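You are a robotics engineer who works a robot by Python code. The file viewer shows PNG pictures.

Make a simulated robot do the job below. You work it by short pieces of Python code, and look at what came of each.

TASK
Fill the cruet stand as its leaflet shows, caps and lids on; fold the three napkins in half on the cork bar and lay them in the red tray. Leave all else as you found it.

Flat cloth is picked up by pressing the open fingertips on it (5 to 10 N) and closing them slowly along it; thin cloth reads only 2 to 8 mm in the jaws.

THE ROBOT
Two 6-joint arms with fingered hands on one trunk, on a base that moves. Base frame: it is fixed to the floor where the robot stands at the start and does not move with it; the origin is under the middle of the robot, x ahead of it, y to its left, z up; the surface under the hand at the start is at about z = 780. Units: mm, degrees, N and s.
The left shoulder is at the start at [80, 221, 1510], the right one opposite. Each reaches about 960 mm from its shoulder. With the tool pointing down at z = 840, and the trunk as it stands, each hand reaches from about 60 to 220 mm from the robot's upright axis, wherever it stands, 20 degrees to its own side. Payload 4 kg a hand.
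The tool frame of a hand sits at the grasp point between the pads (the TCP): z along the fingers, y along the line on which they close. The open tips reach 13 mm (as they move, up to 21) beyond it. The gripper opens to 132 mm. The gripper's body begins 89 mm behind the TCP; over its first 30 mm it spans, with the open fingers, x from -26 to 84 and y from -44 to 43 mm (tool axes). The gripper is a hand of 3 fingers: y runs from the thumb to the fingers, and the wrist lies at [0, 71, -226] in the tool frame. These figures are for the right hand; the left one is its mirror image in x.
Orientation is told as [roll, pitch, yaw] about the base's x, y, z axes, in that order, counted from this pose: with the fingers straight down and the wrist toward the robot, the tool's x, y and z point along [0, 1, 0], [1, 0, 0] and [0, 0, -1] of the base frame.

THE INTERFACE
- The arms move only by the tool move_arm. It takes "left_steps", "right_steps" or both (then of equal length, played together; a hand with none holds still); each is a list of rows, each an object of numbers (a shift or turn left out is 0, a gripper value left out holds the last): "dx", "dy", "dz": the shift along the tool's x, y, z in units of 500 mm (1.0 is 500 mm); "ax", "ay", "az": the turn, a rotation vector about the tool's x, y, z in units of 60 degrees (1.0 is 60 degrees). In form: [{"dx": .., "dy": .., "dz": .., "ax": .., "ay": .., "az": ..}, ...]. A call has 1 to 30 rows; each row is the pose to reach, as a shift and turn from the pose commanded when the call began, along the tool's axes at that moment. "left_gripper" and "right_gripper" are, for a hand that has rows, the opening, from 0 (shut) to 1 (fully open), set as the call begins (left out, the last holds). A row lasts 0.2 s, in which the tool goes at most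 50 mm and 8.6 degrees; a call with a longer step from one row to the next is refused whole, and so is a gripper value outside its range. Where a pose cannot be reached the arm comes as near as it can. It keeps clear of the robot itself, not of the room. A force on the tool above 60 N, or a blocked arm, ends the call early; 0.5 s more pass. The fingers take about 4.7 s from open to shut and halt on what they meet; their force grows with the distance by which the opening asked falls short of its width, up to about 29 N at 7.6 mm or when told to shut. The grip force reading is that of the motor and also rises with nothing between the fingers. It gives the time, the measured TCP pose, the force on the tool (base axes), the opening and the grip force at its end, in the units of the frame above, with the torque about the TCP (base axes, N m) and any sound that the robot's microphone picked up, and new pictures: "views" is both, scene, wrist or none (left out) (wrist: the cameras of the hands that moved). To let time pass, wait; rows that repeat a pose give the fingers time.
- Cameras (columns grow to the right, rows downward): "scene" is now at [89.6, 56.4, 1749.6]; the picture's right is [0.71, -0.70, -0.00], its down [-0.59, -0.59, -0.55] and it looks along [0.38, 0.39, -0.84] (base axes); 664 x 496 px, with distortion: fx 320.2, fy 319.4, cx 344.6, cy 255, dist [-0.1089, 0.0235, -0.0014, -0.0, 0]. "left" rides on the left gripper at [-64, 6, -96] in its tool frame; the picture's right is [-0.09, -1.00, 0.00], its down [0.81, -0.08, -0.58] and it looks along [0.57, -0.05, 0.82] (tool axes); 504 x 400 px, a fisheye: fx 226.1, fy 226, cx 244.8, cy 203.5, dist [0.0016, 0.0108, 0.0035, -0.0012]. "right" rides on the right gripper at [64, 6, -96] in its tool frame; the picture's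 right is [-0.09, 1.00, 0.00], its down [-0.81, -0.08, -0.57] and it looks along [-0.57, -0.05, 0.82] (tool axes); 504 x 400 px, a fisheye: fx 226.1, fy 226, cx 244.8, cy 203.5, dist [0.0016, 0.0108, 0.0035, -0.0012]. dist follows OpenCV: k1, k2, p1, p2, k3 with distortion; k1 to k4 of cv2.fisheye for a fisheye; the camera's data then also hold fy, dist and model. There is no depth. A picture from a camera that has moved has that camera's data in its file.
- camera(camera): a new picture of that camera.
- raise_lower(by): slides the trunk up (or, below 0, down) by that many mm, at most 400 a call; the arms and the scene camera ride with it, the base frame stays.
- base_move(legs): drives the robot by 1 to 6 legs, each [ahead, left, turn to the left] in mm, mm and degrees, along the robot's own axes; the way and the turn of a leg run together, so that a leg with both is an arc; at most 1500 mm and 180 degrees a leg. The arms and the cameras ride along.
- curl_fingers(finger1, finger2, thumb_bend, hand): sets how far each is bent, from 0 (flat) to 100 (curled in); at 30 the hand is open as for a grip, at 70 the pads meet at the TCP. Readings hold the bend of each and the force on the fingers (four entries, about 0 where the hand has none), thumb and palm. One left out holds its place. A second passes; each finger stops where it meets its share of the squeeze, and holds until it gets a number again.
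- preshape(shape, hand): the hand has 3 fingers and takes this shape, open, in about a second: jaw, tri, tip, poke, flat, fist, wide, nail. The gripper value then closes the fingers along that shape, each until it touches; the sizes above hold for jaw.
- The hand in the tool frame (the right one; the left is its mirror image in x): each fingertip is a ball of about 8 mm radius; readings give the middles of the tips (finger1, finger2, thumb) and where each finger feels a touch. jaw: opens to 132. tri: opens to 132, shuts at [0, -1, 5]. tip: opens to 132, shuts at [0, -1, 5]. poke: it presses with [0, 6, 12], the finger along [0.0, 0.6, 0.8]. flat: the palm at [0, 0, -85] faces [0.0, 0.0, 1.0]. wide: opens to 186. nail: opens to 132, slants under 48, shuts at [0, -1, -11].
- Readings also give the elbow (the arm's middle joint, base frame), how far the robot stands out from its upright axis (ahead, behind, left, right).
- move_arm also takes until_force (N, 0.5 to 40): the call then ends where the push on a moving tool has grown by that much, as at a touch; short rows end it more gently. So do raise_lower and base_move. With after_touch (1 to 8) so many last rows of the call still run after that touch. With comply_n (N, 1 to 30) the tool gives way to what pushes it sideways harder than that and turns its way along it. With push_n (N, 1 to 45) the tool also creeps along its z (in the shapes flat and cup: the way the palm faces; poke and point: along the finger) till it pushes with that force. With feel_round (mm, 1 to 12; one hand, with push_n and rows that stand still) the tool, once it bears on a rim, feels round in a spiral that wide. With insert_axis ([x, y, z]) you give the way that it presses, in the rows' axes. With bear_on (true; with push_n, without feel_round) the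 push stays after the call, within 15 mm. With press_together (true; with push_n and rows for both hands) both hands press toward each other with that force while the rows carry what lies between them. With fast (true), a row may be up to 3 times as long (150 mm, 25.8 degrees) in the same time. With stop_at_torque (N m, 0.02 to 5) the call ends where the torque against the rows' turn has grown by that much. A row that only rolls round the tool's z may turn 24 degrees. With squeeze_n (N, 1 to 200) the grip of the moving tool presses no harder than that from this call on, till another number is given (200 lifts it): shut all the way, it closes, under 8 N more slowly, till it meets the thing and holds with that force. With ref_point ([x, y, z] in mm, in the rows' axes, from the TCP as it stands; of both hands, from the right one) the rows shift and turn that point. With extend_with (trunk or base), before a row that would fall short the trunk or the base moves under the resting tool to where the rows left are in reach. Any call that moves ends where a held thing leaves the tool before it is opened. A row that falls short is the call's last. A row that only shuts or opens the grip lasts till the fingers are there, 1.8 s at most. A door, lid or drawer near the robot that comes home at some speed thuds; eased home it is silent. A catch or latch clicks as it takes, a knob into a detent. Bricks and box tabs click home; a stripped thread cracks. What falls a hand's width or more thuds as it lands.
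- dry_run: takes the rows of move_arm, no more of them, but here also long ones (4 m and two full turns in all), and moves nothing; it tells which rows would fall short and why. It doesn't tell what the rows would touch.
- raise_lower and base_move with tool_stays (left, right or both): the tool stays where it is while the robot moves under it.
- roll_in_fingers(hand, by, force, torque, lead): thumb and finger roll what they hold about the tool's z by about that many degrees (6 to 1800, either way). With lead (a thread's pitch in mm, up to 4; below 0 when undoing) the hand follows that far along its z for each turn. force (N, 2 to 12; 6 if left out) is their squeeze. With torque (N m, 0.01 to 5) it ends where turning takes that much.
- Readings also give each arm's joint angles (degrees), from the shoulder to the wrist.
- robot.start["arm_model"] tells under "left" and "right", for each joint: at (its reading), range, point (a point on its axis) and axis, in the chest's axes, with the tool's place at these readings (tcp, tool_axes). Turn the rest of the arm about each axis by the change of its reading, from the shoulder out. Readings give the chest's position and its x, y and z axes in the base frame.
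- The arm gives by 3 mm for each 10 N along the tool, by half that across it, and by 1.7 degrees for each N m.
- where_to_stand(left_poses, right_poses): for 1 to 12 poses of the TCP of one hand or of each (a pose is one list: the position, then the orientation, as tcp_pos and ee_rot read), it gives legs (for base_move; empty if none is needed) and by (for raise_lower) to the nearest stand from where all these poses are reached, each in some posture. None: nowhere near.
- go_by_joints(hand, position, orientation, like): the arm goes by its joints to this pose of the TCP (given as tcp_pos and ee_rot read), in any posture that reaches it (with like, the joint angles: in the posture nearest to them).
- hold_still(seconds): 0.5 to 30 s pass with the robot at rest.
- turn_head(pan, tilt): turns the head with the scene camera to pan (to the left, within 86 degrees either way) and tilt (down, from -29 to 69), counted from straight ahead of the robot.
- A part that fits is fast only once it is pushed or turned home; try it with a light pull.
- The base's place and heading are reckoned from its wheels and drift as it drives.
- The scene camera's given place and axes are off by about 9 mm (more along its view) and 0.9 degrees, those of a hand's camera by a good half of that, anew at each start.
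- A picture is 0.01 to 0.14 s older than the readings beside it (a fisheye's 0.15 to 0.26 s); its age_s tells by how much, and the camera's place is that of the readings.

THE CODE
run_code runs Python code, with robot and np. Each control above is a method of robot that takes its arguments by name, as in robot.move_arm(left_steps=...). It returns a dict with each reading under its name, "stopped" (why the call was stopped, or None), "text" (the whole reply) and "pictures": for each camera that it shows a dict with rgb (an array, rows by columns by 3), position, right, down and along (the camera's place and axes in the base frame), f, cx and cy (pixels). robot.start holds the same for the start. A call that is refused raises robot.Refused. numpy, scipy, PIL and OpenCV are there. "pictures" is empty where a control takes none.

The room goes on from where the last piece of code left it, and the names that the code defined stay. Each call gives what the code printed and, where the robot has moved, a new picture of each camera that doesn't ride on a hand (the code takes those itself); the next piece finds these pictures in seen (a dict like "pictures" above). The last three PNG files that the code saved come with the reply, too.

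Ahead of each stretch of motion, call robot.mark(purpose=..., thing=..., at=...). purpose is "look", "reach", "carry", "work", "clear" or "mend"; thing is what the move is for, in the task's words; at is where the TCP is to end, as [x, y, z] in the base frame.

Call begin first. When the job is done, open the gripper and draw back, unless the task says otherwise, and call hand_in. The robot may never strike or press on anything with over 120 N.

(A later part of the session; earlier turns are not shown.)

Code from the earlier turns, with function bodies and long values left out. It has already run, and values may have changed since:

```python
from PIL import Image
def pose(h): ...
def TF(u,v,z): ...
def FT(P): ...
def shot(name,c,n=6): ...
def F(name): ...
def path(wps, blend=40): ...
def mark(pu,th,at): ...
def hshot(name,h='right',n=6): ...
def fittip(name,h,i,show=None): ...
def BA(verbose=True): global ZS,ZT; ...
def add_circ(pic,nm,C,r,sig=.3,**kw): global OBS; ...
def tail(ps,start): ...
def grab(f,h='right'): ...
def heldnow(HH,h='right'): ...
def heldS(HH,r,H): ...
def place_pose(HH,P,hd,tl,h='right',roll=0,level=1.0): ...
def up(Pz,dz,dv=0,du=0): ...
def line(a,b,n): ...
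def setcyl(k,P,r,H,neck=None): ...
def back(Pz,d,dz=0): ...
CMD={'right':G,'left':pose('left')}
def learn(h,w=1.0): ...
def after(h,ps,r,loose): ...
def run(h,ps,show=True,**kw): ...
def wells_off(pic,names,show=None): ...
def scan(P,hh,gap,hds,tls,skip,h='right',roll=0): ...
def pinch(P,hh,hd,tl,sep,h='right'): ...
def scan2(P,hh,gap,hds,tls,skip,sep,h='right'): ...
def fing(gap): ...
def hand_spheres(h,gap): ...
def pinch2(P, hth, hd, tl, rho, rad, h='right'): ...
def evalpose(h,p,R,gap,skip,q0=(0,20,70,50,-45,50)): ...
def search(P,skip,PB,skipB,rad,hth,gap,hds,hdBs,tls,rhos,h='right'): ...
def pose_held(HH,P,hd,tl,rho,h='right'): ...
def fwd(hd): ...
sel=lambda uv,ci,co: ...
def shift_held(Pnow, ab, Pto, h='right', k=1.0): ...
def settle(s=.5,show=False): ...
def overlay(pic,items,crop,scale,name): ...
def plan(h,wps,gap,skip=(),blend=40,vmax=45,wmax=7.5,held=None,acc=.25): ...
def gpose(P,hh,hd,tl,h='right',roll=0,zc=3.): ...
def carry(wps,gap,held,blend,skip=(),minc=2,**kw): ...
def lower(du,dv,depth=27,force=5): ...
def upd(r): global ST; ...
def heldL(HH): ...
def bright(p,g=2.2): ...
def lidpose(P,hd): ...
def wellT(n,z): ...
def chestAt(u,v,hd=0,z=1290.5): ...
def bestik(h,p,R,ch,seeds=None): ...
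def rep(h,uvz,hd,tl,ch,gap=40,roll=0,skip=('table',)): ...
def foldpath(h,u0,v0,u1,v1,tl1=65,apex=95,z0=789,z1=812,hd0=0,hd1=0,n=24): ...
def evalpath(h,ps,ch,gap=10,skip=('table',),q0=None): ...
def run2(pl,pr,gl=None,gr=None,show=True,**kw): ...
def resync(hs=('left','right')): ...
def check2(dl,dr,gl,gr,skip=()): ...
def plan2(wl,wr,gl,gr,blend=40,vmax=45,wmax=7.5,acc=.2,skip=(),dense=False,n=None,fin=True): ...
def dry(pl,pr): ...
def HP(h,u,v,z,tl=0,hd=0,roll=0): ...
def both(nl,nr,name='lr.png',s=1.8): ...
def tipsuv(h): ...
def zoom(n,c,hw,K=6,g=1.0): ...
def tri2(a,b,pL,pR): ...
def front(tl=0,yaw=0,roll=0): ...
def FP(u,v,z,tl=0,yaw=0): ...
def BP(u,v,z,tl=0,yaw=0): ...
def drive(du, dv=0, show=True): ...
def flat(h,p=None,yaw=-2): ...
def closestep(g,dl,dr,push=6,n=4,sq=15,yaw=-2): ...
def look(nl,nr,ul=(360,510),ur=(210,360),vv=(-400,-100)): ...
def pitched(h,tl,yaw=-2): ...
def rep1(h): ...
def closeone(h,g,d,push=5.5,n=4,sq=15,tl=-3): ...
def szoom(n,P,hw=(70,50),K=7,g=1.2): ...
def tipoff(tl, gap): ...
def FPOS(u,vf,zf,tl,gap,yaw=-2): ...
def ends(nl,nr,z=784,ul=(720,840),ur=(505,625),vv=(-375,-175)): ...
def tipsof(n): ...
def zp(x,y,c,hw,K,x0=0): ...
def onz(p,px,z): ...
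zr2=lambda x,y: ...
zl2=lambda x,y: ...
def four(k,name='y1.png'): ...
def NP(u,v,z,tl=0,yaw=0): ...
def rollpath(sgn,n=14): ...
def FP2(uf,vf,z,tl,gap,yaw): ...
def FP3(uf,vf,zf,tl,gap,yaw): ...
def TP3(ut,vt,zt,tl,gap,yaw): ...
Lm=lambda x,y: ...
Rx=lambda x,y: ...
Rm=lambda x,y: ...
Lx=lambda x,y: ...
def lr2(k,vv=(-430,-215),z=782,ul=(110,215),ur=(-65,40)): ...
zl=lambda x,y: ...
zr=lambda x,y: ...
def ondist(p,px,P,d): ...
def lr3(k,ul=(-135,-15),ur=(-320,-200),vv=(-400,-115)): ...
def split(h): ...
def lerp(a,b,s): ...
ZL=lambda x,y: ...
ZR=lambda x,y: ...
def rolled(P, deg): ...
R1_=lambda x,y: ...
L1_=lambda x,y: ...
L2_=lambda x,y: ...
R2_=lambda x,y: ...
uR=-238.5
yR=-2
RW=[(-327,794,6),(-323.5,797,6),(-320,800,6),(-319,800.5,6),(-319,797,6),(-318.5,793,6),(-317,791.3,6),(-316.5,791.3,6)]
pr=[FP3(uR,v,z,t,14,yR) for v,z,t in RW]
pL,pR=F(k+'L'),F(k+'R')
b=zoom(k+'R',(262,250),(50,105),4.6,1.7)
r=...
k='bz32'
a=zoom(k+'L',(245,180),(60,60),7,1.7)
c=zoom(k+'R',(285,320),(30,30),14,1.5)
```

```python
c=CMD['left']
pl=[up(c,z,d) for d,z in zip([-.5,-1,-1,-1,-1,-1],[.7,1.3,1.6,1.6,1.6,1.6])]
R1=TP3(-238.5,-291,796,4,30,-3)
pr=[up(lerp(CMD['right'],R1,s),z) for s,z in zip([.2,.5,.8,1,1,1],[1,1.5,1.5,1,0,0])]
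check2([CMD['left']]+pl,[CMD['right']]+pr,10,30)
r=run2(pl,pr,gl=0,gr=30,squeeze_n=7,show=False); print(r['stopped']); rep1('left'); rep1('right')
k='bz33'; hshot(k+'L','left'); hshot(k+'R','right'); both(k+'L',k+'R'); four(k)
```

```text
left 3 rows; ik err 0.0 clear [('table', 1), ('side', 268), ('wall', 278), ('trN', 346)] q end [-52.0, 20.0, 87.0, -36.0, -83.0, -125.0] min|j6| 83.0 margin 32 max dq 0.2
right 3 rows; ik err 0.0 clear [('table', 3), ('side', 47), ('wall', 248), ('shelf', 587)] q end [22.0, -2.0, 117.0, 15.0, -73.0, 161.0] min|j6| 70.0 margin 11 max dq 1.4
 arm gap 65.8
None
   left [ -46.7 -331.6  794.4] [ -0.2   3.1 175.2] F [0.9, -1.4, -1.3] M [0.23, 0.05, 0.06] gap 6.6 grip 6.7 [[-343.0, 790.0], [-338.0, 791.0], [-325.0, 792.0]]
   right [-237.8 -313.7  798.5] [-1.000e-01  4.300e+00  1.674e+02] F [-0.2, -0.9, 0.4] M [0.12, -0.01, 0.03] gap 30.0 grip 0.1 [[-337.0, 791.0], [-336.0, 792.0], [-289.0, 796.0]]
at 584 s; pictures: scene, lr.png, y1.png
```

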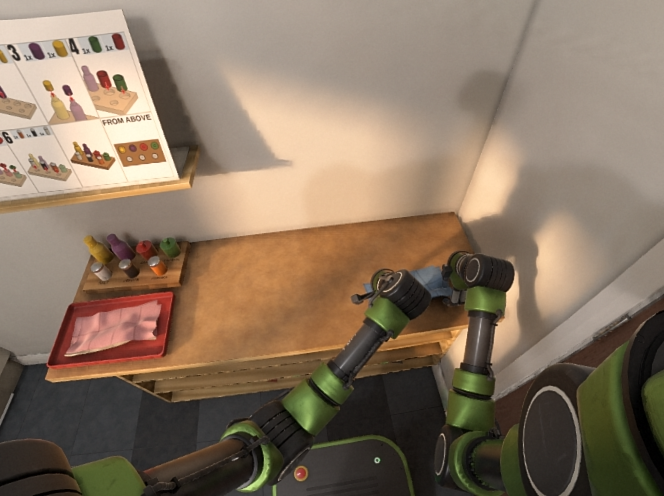

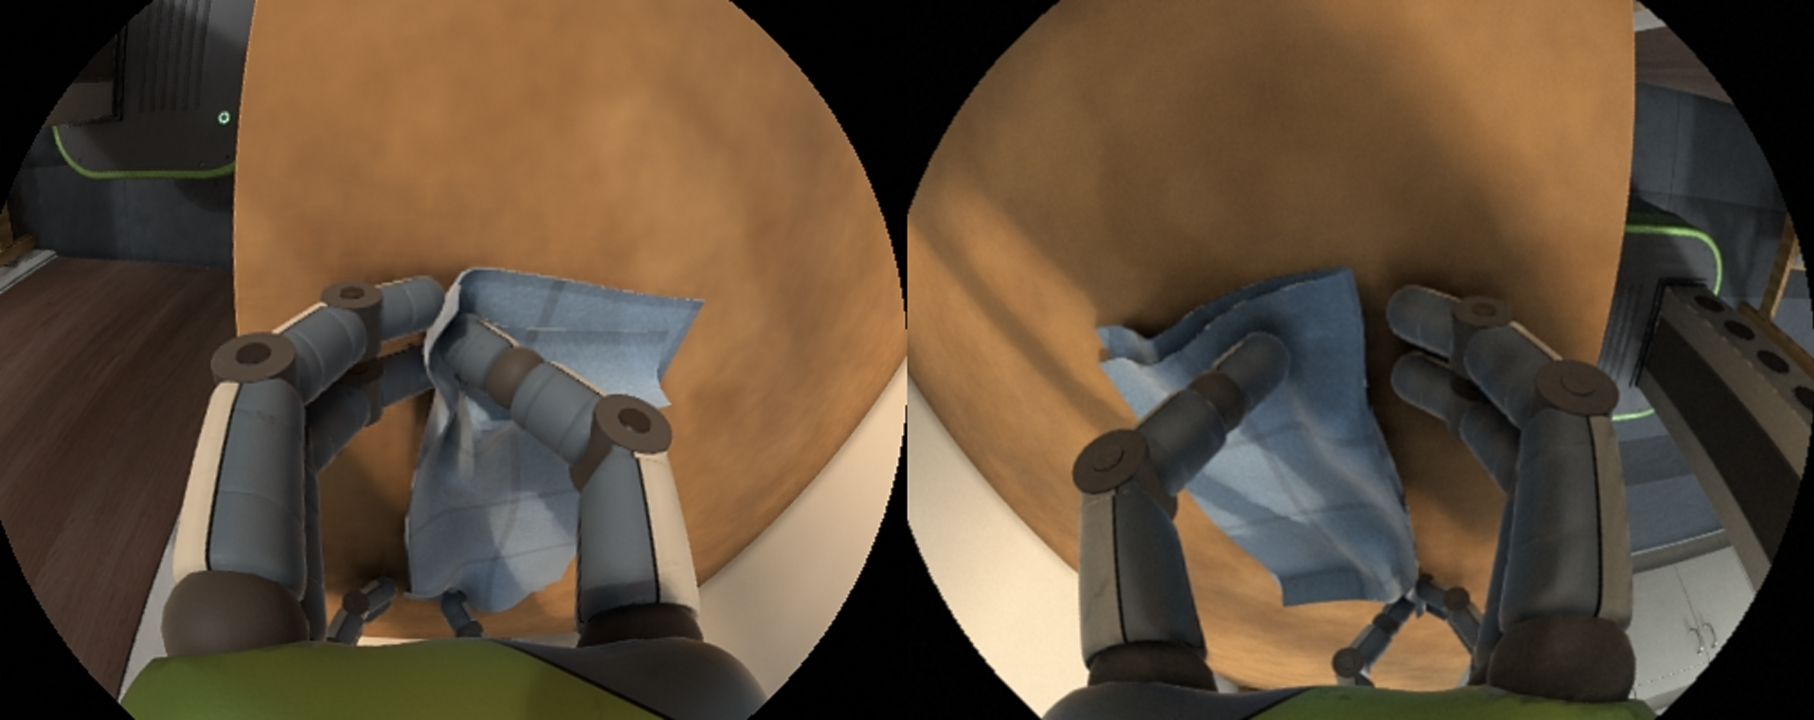

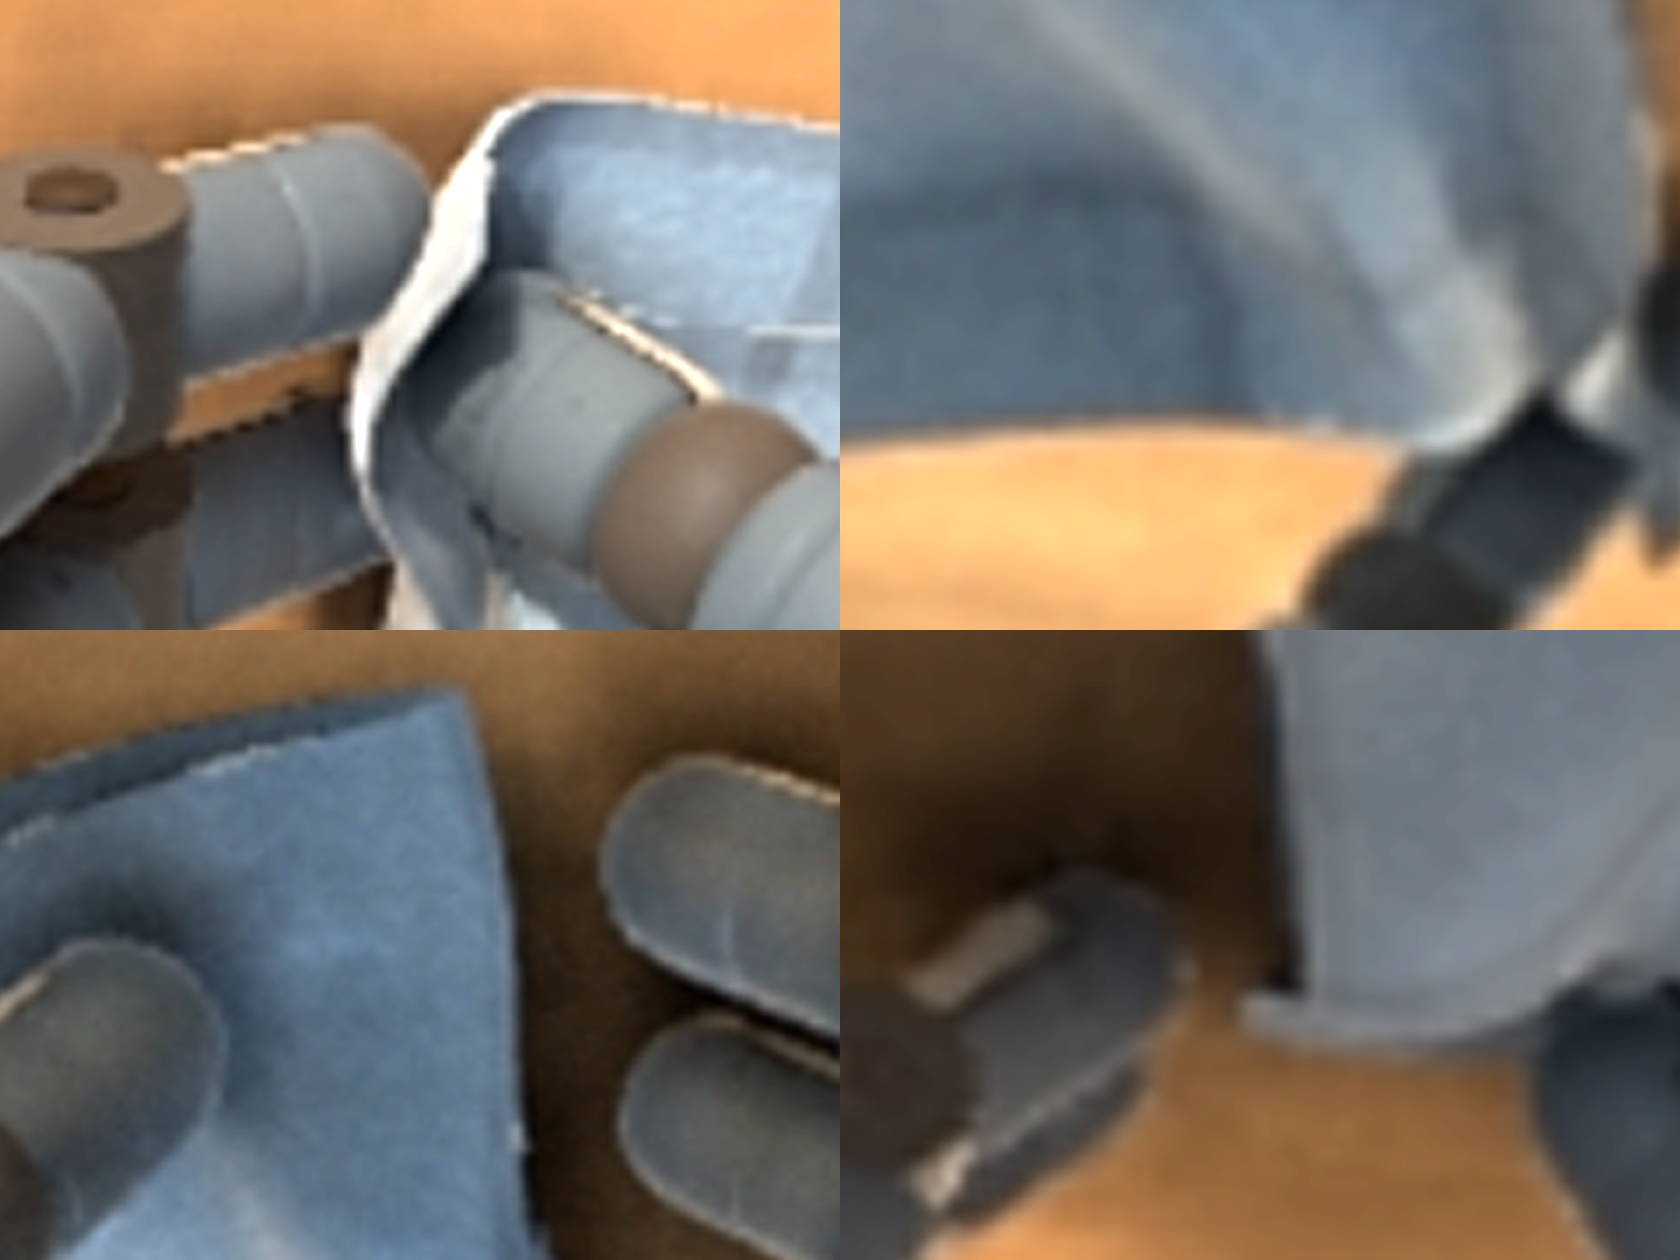

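```python
resync(('left',))
R1=TP3(-238.5,-293,792.2,1.5,30,-3); print(FT(R1[0]))
L1=BP(-55,-308,848,4,2)
pr=[lerp(CMD['right'],R1,s) for s in(.5,1,1,1,1,1,1,1)]
mid=BP(-48,-326,818,3,4)
pl=[CMD['left'],lerp(CMD['left'],mid,.25),lerp(CMD['left'],mid,.62),mid,lerp(mid,L1,.35),lerp(mid,L1,.7),lerp(mid,L1,.93),L1]
check2([CMD['left']]+pl,[CMD['right']]+pr,7,30)
print([round(np.linalg.norm(a[0]+a[1][:,2]*5-TF(-238.5,-293,783)),1) for a in pl])
mark('work','blue napkin',L1[0])
r=run2(pl,pr,show=False); print(r['stopped']); rep1('left'); rep1('right')
k='bz34'; hshot(k+'L','left'); hshot(k+'R','right'); both(k+'L',k+'R'); four(k)
```

```text
[-237.3 -316.1  795.6]
left 8 rows; ik err 0.0 clear [('table', 2), ('wall', 257), ('side', 263), ('trN', 346)] q end [-51.0, 24.0, 90.0, -34.0, -85.0, -132.0] min|j6| 83.0 margin 30 max dq 1.1
right 8 rows; ik err 0.0 clear [('table', 3), ('side', 48), ('wall', 259), ('shelf', 584)] q end [22.0, -1.0, 116.0, 13.0, -75.0, 161.0] min|j6| 73.0 margin 11 max dq 0.3
 arm gap 64.8
[np.float64(195.7), np.float64(195.4), np.float64(195.3), np.float64(195.6), np.float64(194.2), np.float64(193.5), np.float64(193.6), np.float64(193.6)]
None
   left [ -55.1 -308.3  847.8] [  0.3   3.8 172.6] F [0.5, -1.3, -1.3] M [0.2, 0.01, 0.03] gap 6.4 grip 6.7 [[-318.0, 843.0], [-317.0, 844.0], [-302.0, 846.0]]
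   right [-237.5 -316.2  795.6] [  0.    1.7 167.4] F [0.3, -0.1, 0.7] M [0.0, 0.05, -0.01] gap 30.0 grip 0.1 [[-340.0, 789.0], [-339.0, 790.0], [-292.0, 792.0]]
at 586 s; pictures: scene, lr.png, y1.png
```

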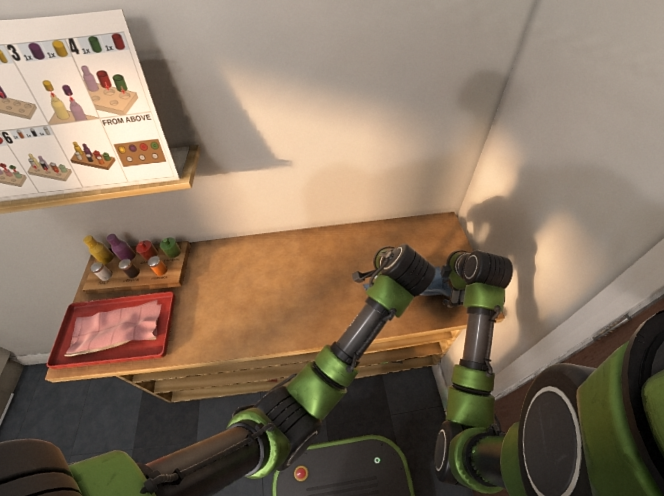

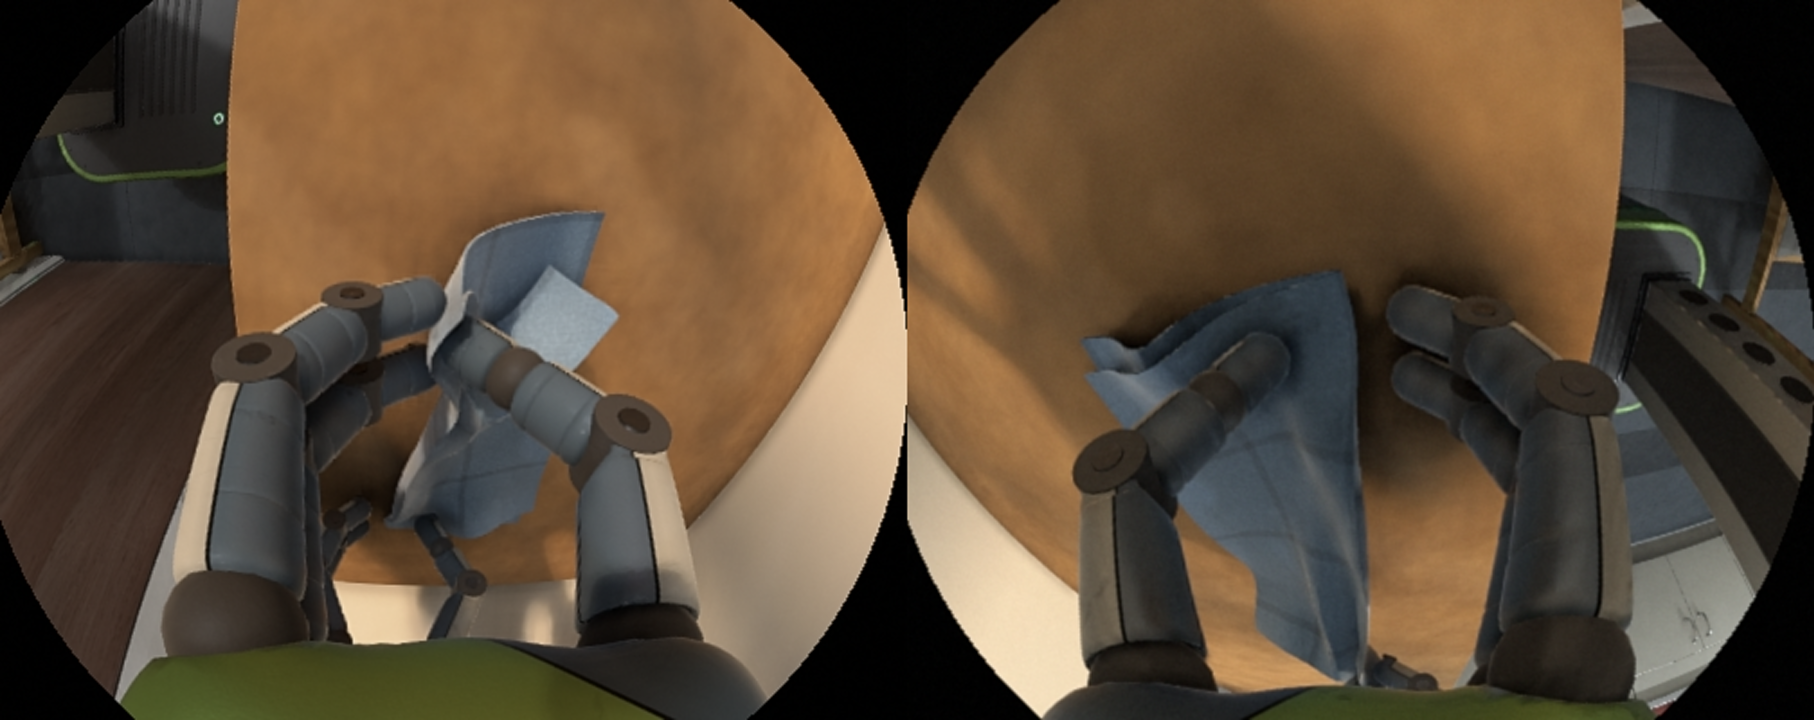

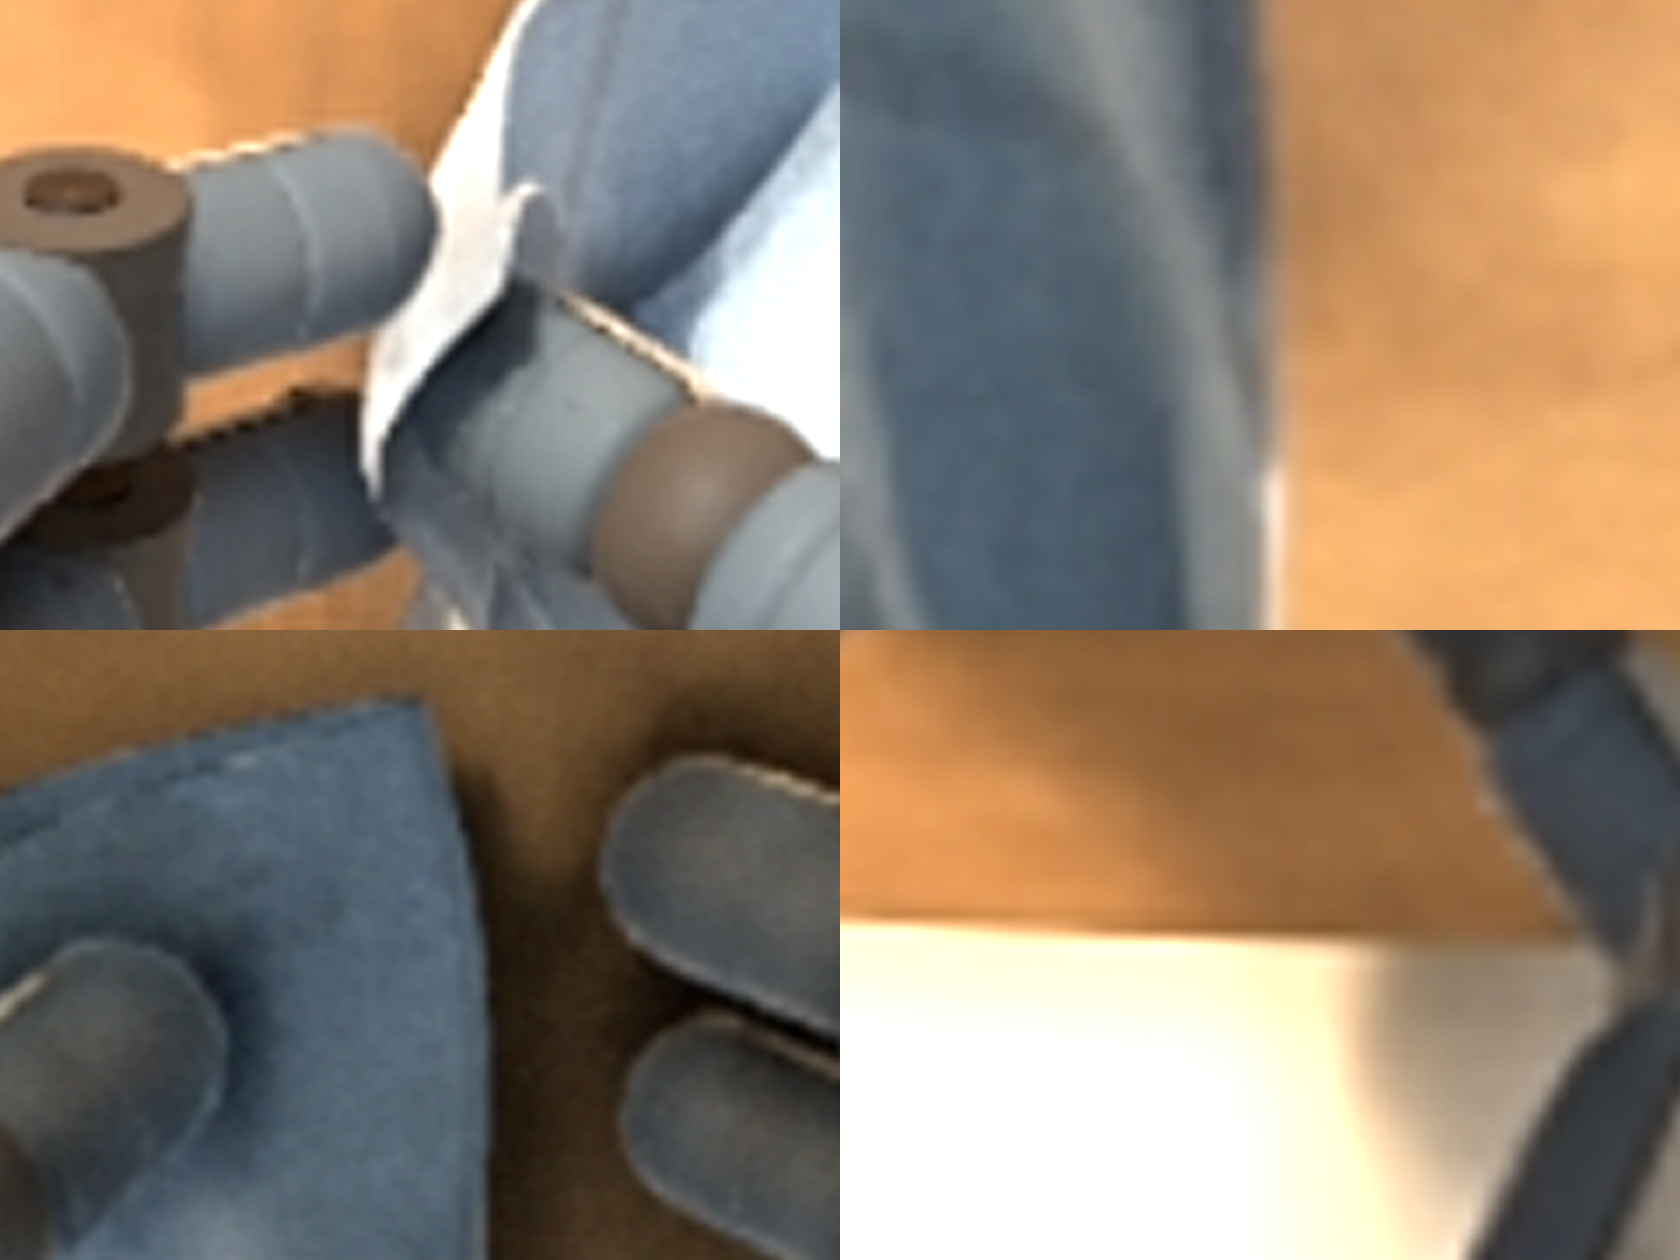

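```python
a=zoom(k+'R',(235,215),(50,80),6,1.9); c=zoom(k+'L',(228,275),(35,34.3),14,1.6)
Image.fromarray(np.hstack([a[:960],c[:960]])).save('y1.png')
```

```text
at 586 s; pictures: y1.png
```

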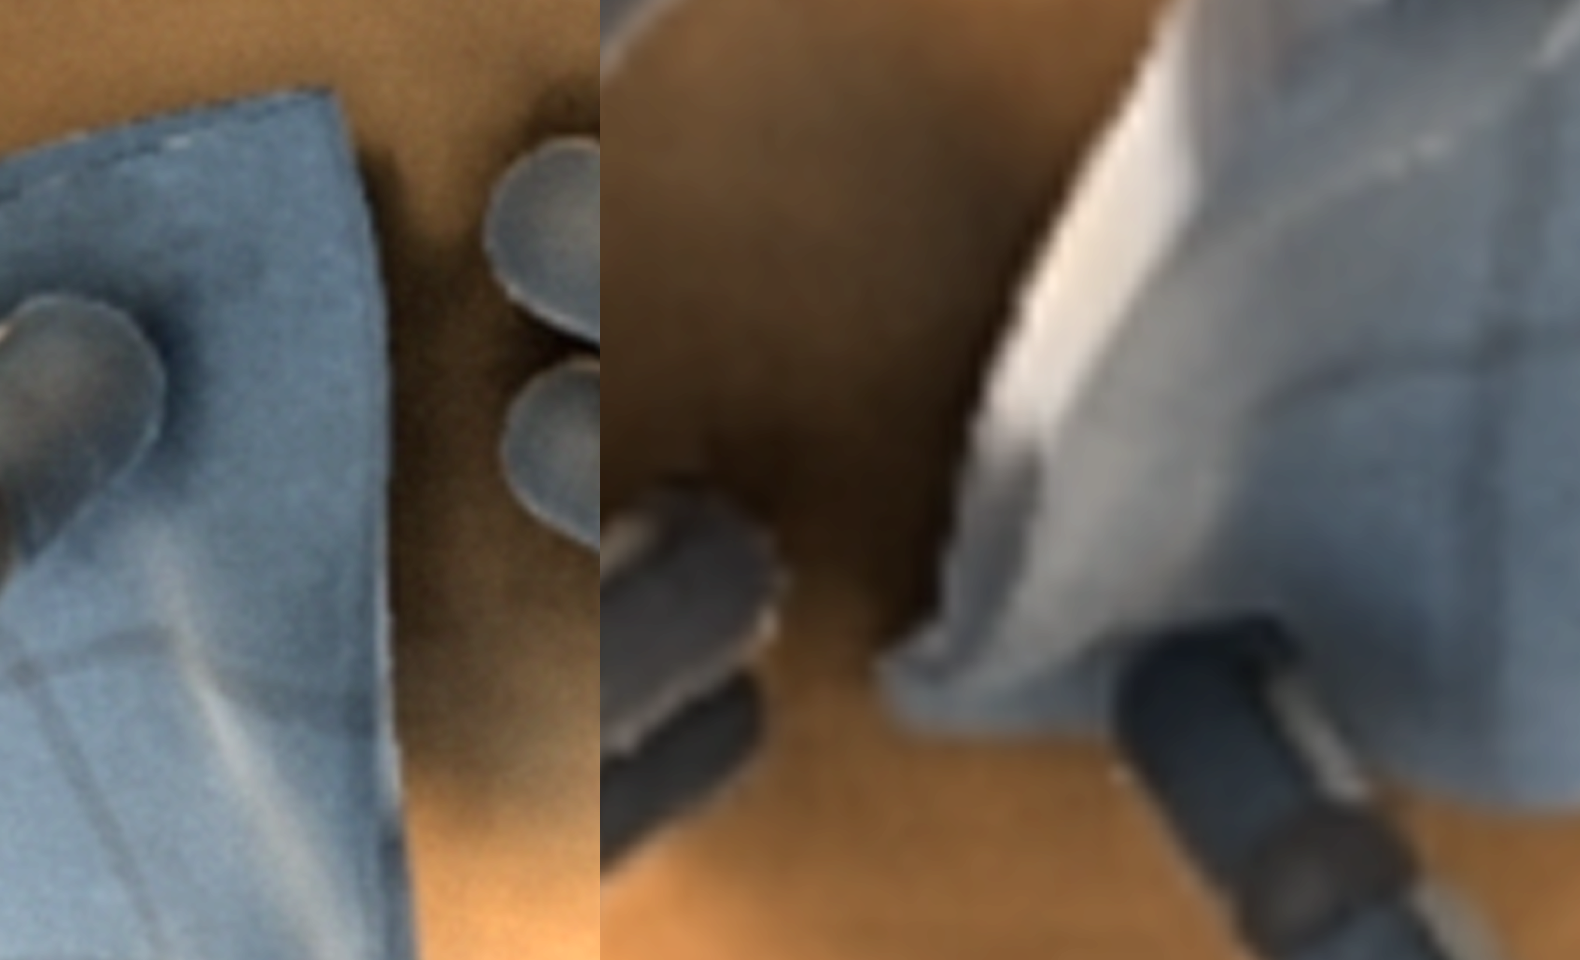

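```python
R1=TP3(-237.5,-293,792.2,3,28,-10); print(FT(R1[0]))
L1=BP(-55,-268,852,4,-4)
ss=[.15,.4,.65,.88,1,1]
pl=[lerp(CMD['left'],L1,s) for s in ss]; pr=[lerp(CMD['right'],R1,s) for s in ss]
check2([CMD['left']]+pl,[CMD['right']]+pr,7,30)
print([round(np.linalg.norm(a[0]+a[1][:,2]*5-TF(-238.5,-293,783)),1) for a in pl])
r=run2(pl,pr,show=False); print(r['stopped']); rep1('left'); rep1('right')
k='bz35'; hshot(k+'L','left'); hshot(k+'R','right'); both(k+'L',k+'R')
a=zoom(k+'R',(235,215),(50,80),6,1.9); c=szoom(k+'L',TF(-238,-312,790),(35,34.3),14,1.6)
Image.fromarray(np.hstack([a[:960],c[:960]])).save('y1.png')
```

```text
[-233.6 -314.8  795. ]
left 6 rows; ik err 0.0 clear [('table', 55), ('wall', 217), ('side', 263), ('trN', 348)] q end [-47.0, 27.0, 86.0, -29.0, -80.0, -140.0] min|j6| 80.0 margin 30 max dq 1.5
right 6 rows; ik err 0.0 clear [('table', 2), ('side', 48), ('wall', 259), ('shelf', 573)] q end [20.0, -3.0, 117.0, 8.0, -72.0, 169.0] min|j6| 72.0 margin 3 max dq 1.7
 arm gap 65.0
[np.float64(193.5), np.float64(193.6), np.float64(194.2), np.float64(195.3), np.float64(196.0), np.float64(196.0)]
None
   left [ -55.  -267.8  852.3] [1.000e-01 4.000e+00 1.665e+02] F [0.5, -0.8, -1.0] M [0.13, 0.02, 0.02] gap 6.4 grip 6.9 [[-276.0, 847.0], [-278.0, 849.0], [-262.0, 851.0]]
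   right [-234.  -315.   795.5] [-1.000e-01  3.000e+00  1.605e+02] F [-1.0, -1.3, 2.4] M [0.03, -0.01, 0.04] gap 30.1 grip 0.0 [[-339.0, 790.0], [-336.0, 790.0], [-291.0, 793.0]]
at 587 s; pictures: scene, lr.png, y1.png
```

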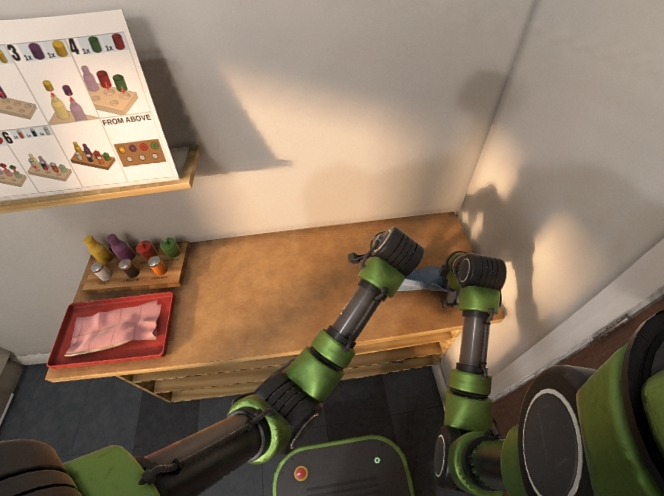

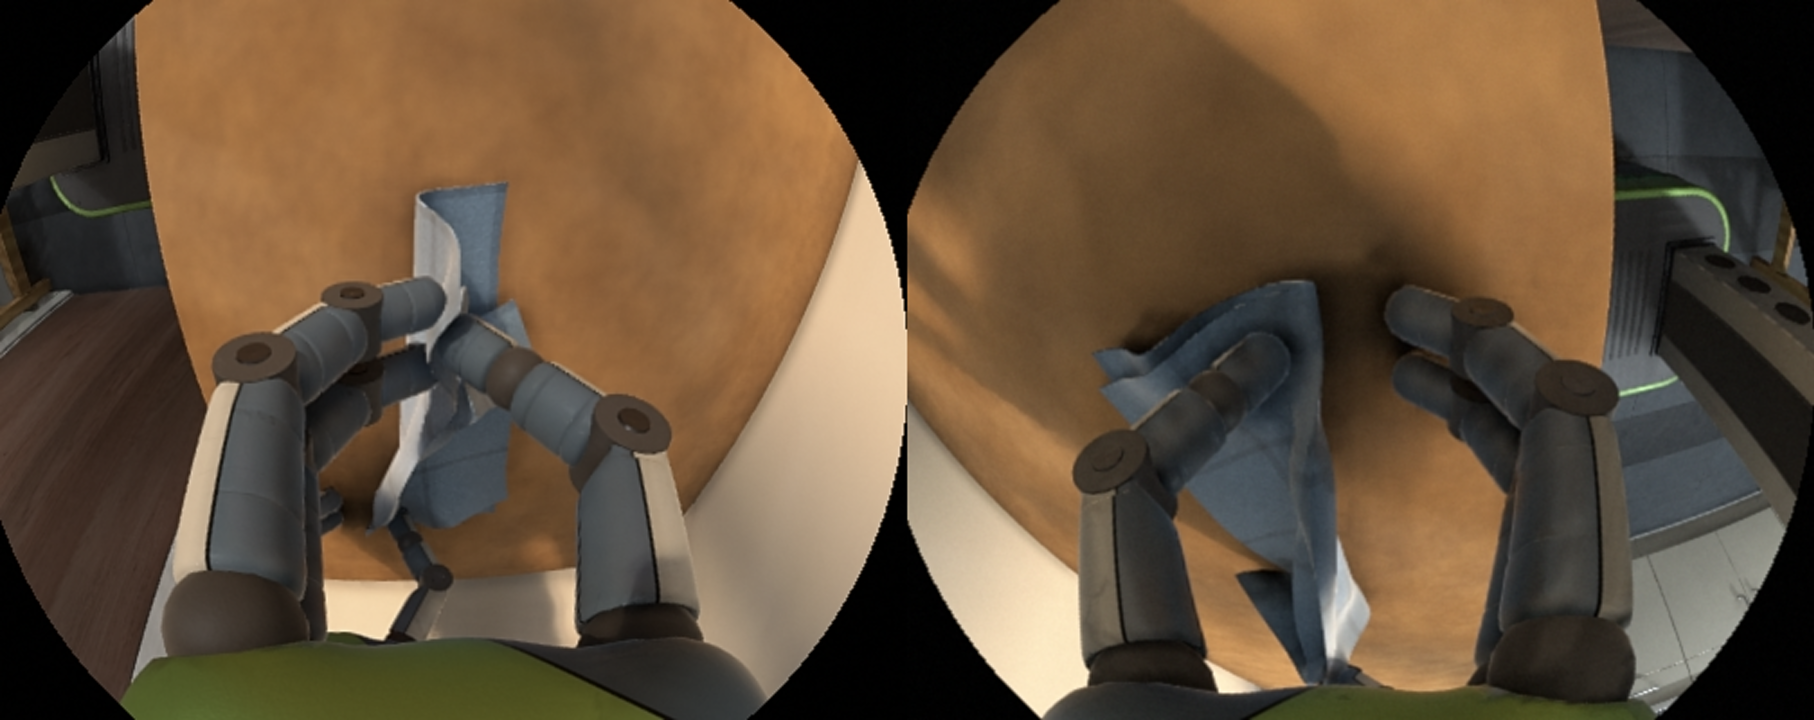

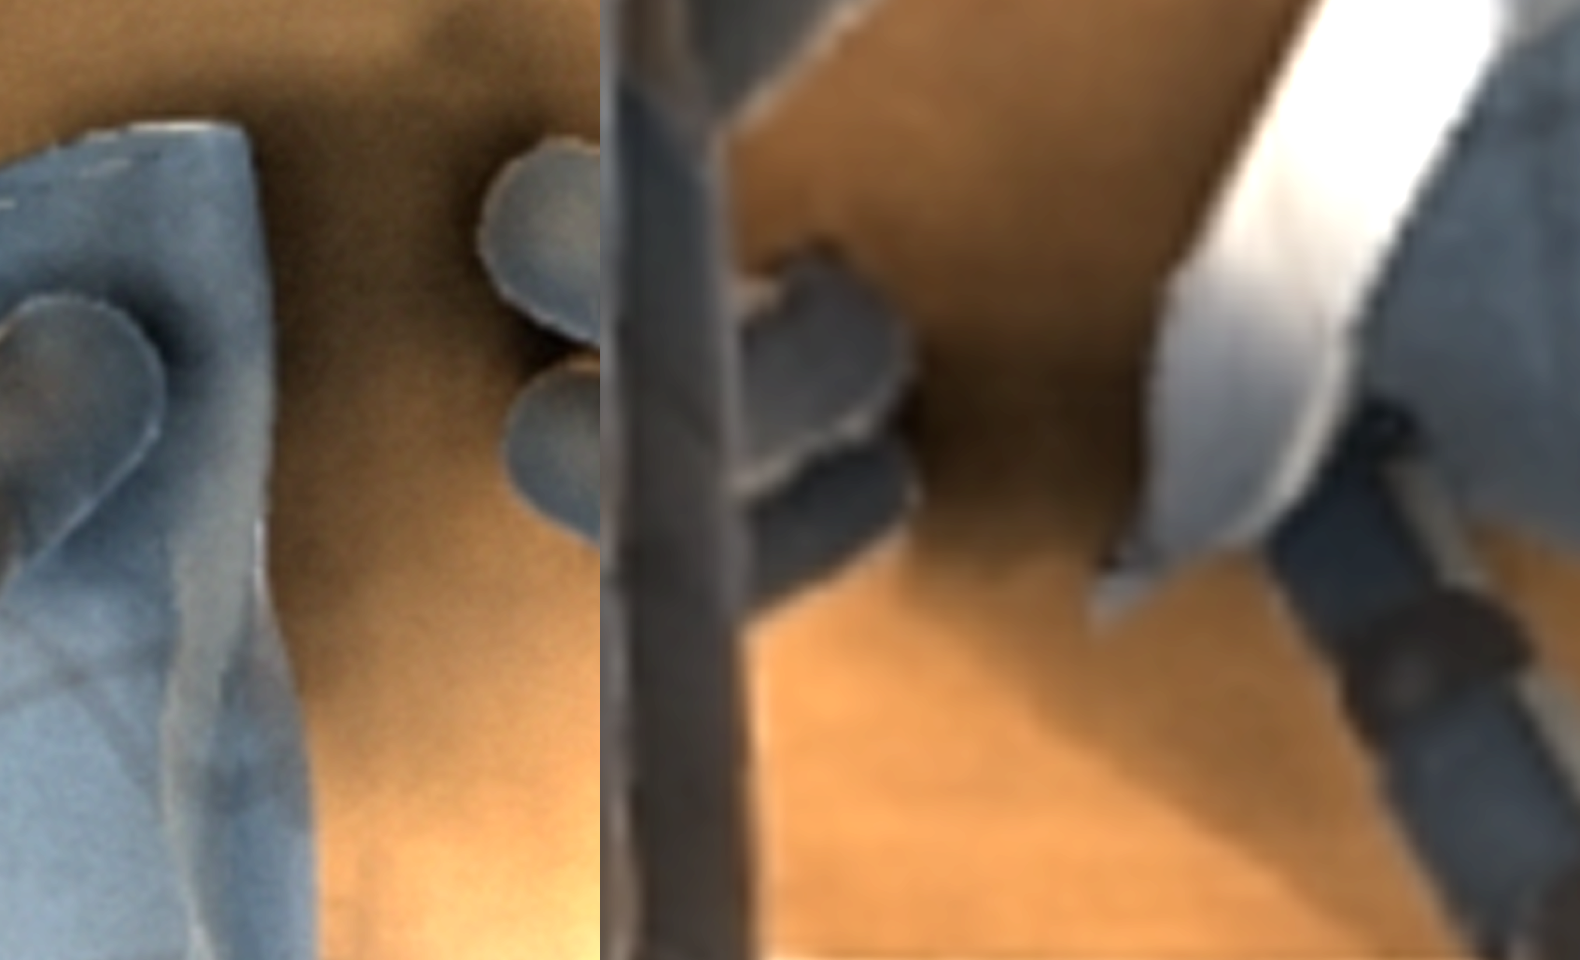

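```python
mark('work','blue napkin',TF(-236.5,-301,795))
b=CMD['right']
r=run('right',[up(b,0,d,-0.176*d) for d in [2.5,5,7.5,10,11,11]],grip=11,squeeze_n=7,show=False); print(r['stopped']); rep1('right')
k='bz36'; hshot(k+'L','left'); hshot(k+'R','right')
a=zoom(k+'R',(235,215),(50,80),6,1.9); c=szoom(k+'L',TF(-238,-305,790),(35,34.3),14,1.6)
Image.fromarray(np.hstack([a[:960],c[:960]])).save('y1.png')
```

```text
None
   right [-236.  -304.   795.1] [-1.000e-01  3.000e+00  1.605e+02] F [-0.2, 0.1, 0.6] M [-0.06, -0.02, 0.02] gap 9.0 grip 2.0 [[-316.0, 791.0], [-312.0, 790.0], [-295.0, 794.0]]
at 589 s; pictures: scene, y1.png
```

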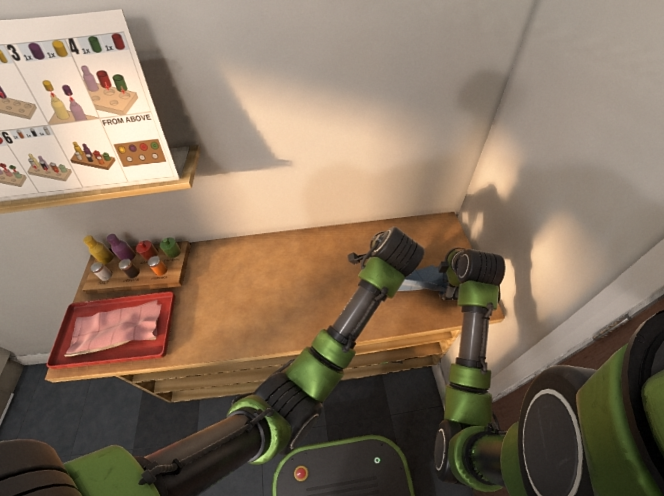

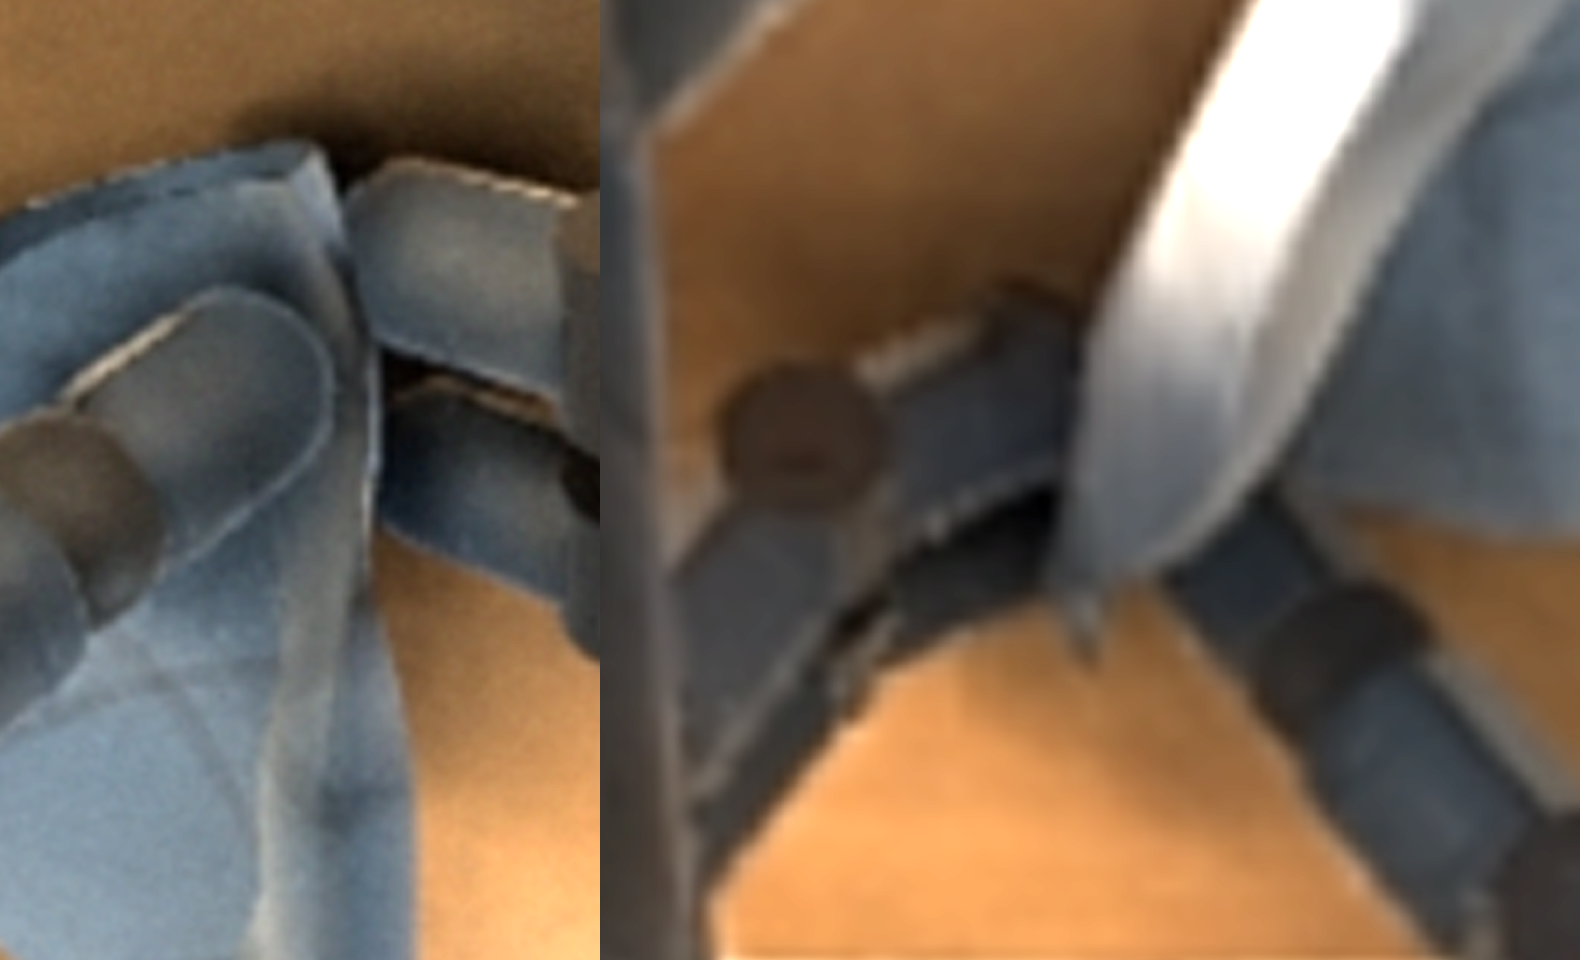

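```python
b=CMD['right']
r=run('right',[up(b,z,d,-0.176*d) for d,z in zip([1,1.5,1.5,1.5,1.5],[.3,.6,.6,.6,.6])],grip=0,squeeze_n=7,show=False); print(r['stopped']); rep1('right')
k='bz37'; hshot(k+'L','left'); hshot(k+'R','right')
a=zoom(k+'R',(235,215),(50,80),6,1.9); c=szoom(k+'L',TF(-238,-305,790),(35,34.3),14,1.6)
Image.fromarray(np.hstack([a[:960],c[:960]])).save('y1.png')
pc=lambda h: pose(h)[0]+pose(h)[1][:,2]*5
print(np.linalg.norm(pc('left')-pc('right')))
```

```text
None
   right [-235.8 -302.4  795.4] [-1.000e-01  3.000e+00  1.605e+02] F [-0.2, -0.2, 0.7] M [-0.03, 0.0, -0.01] gap 2.1 grip 6.7 [[-312.0, 790.0], [-308.0, 791.0], [-295.0, 792.0]]
192.64567905891985
at 591 s; pictures: scene, y1.png
```

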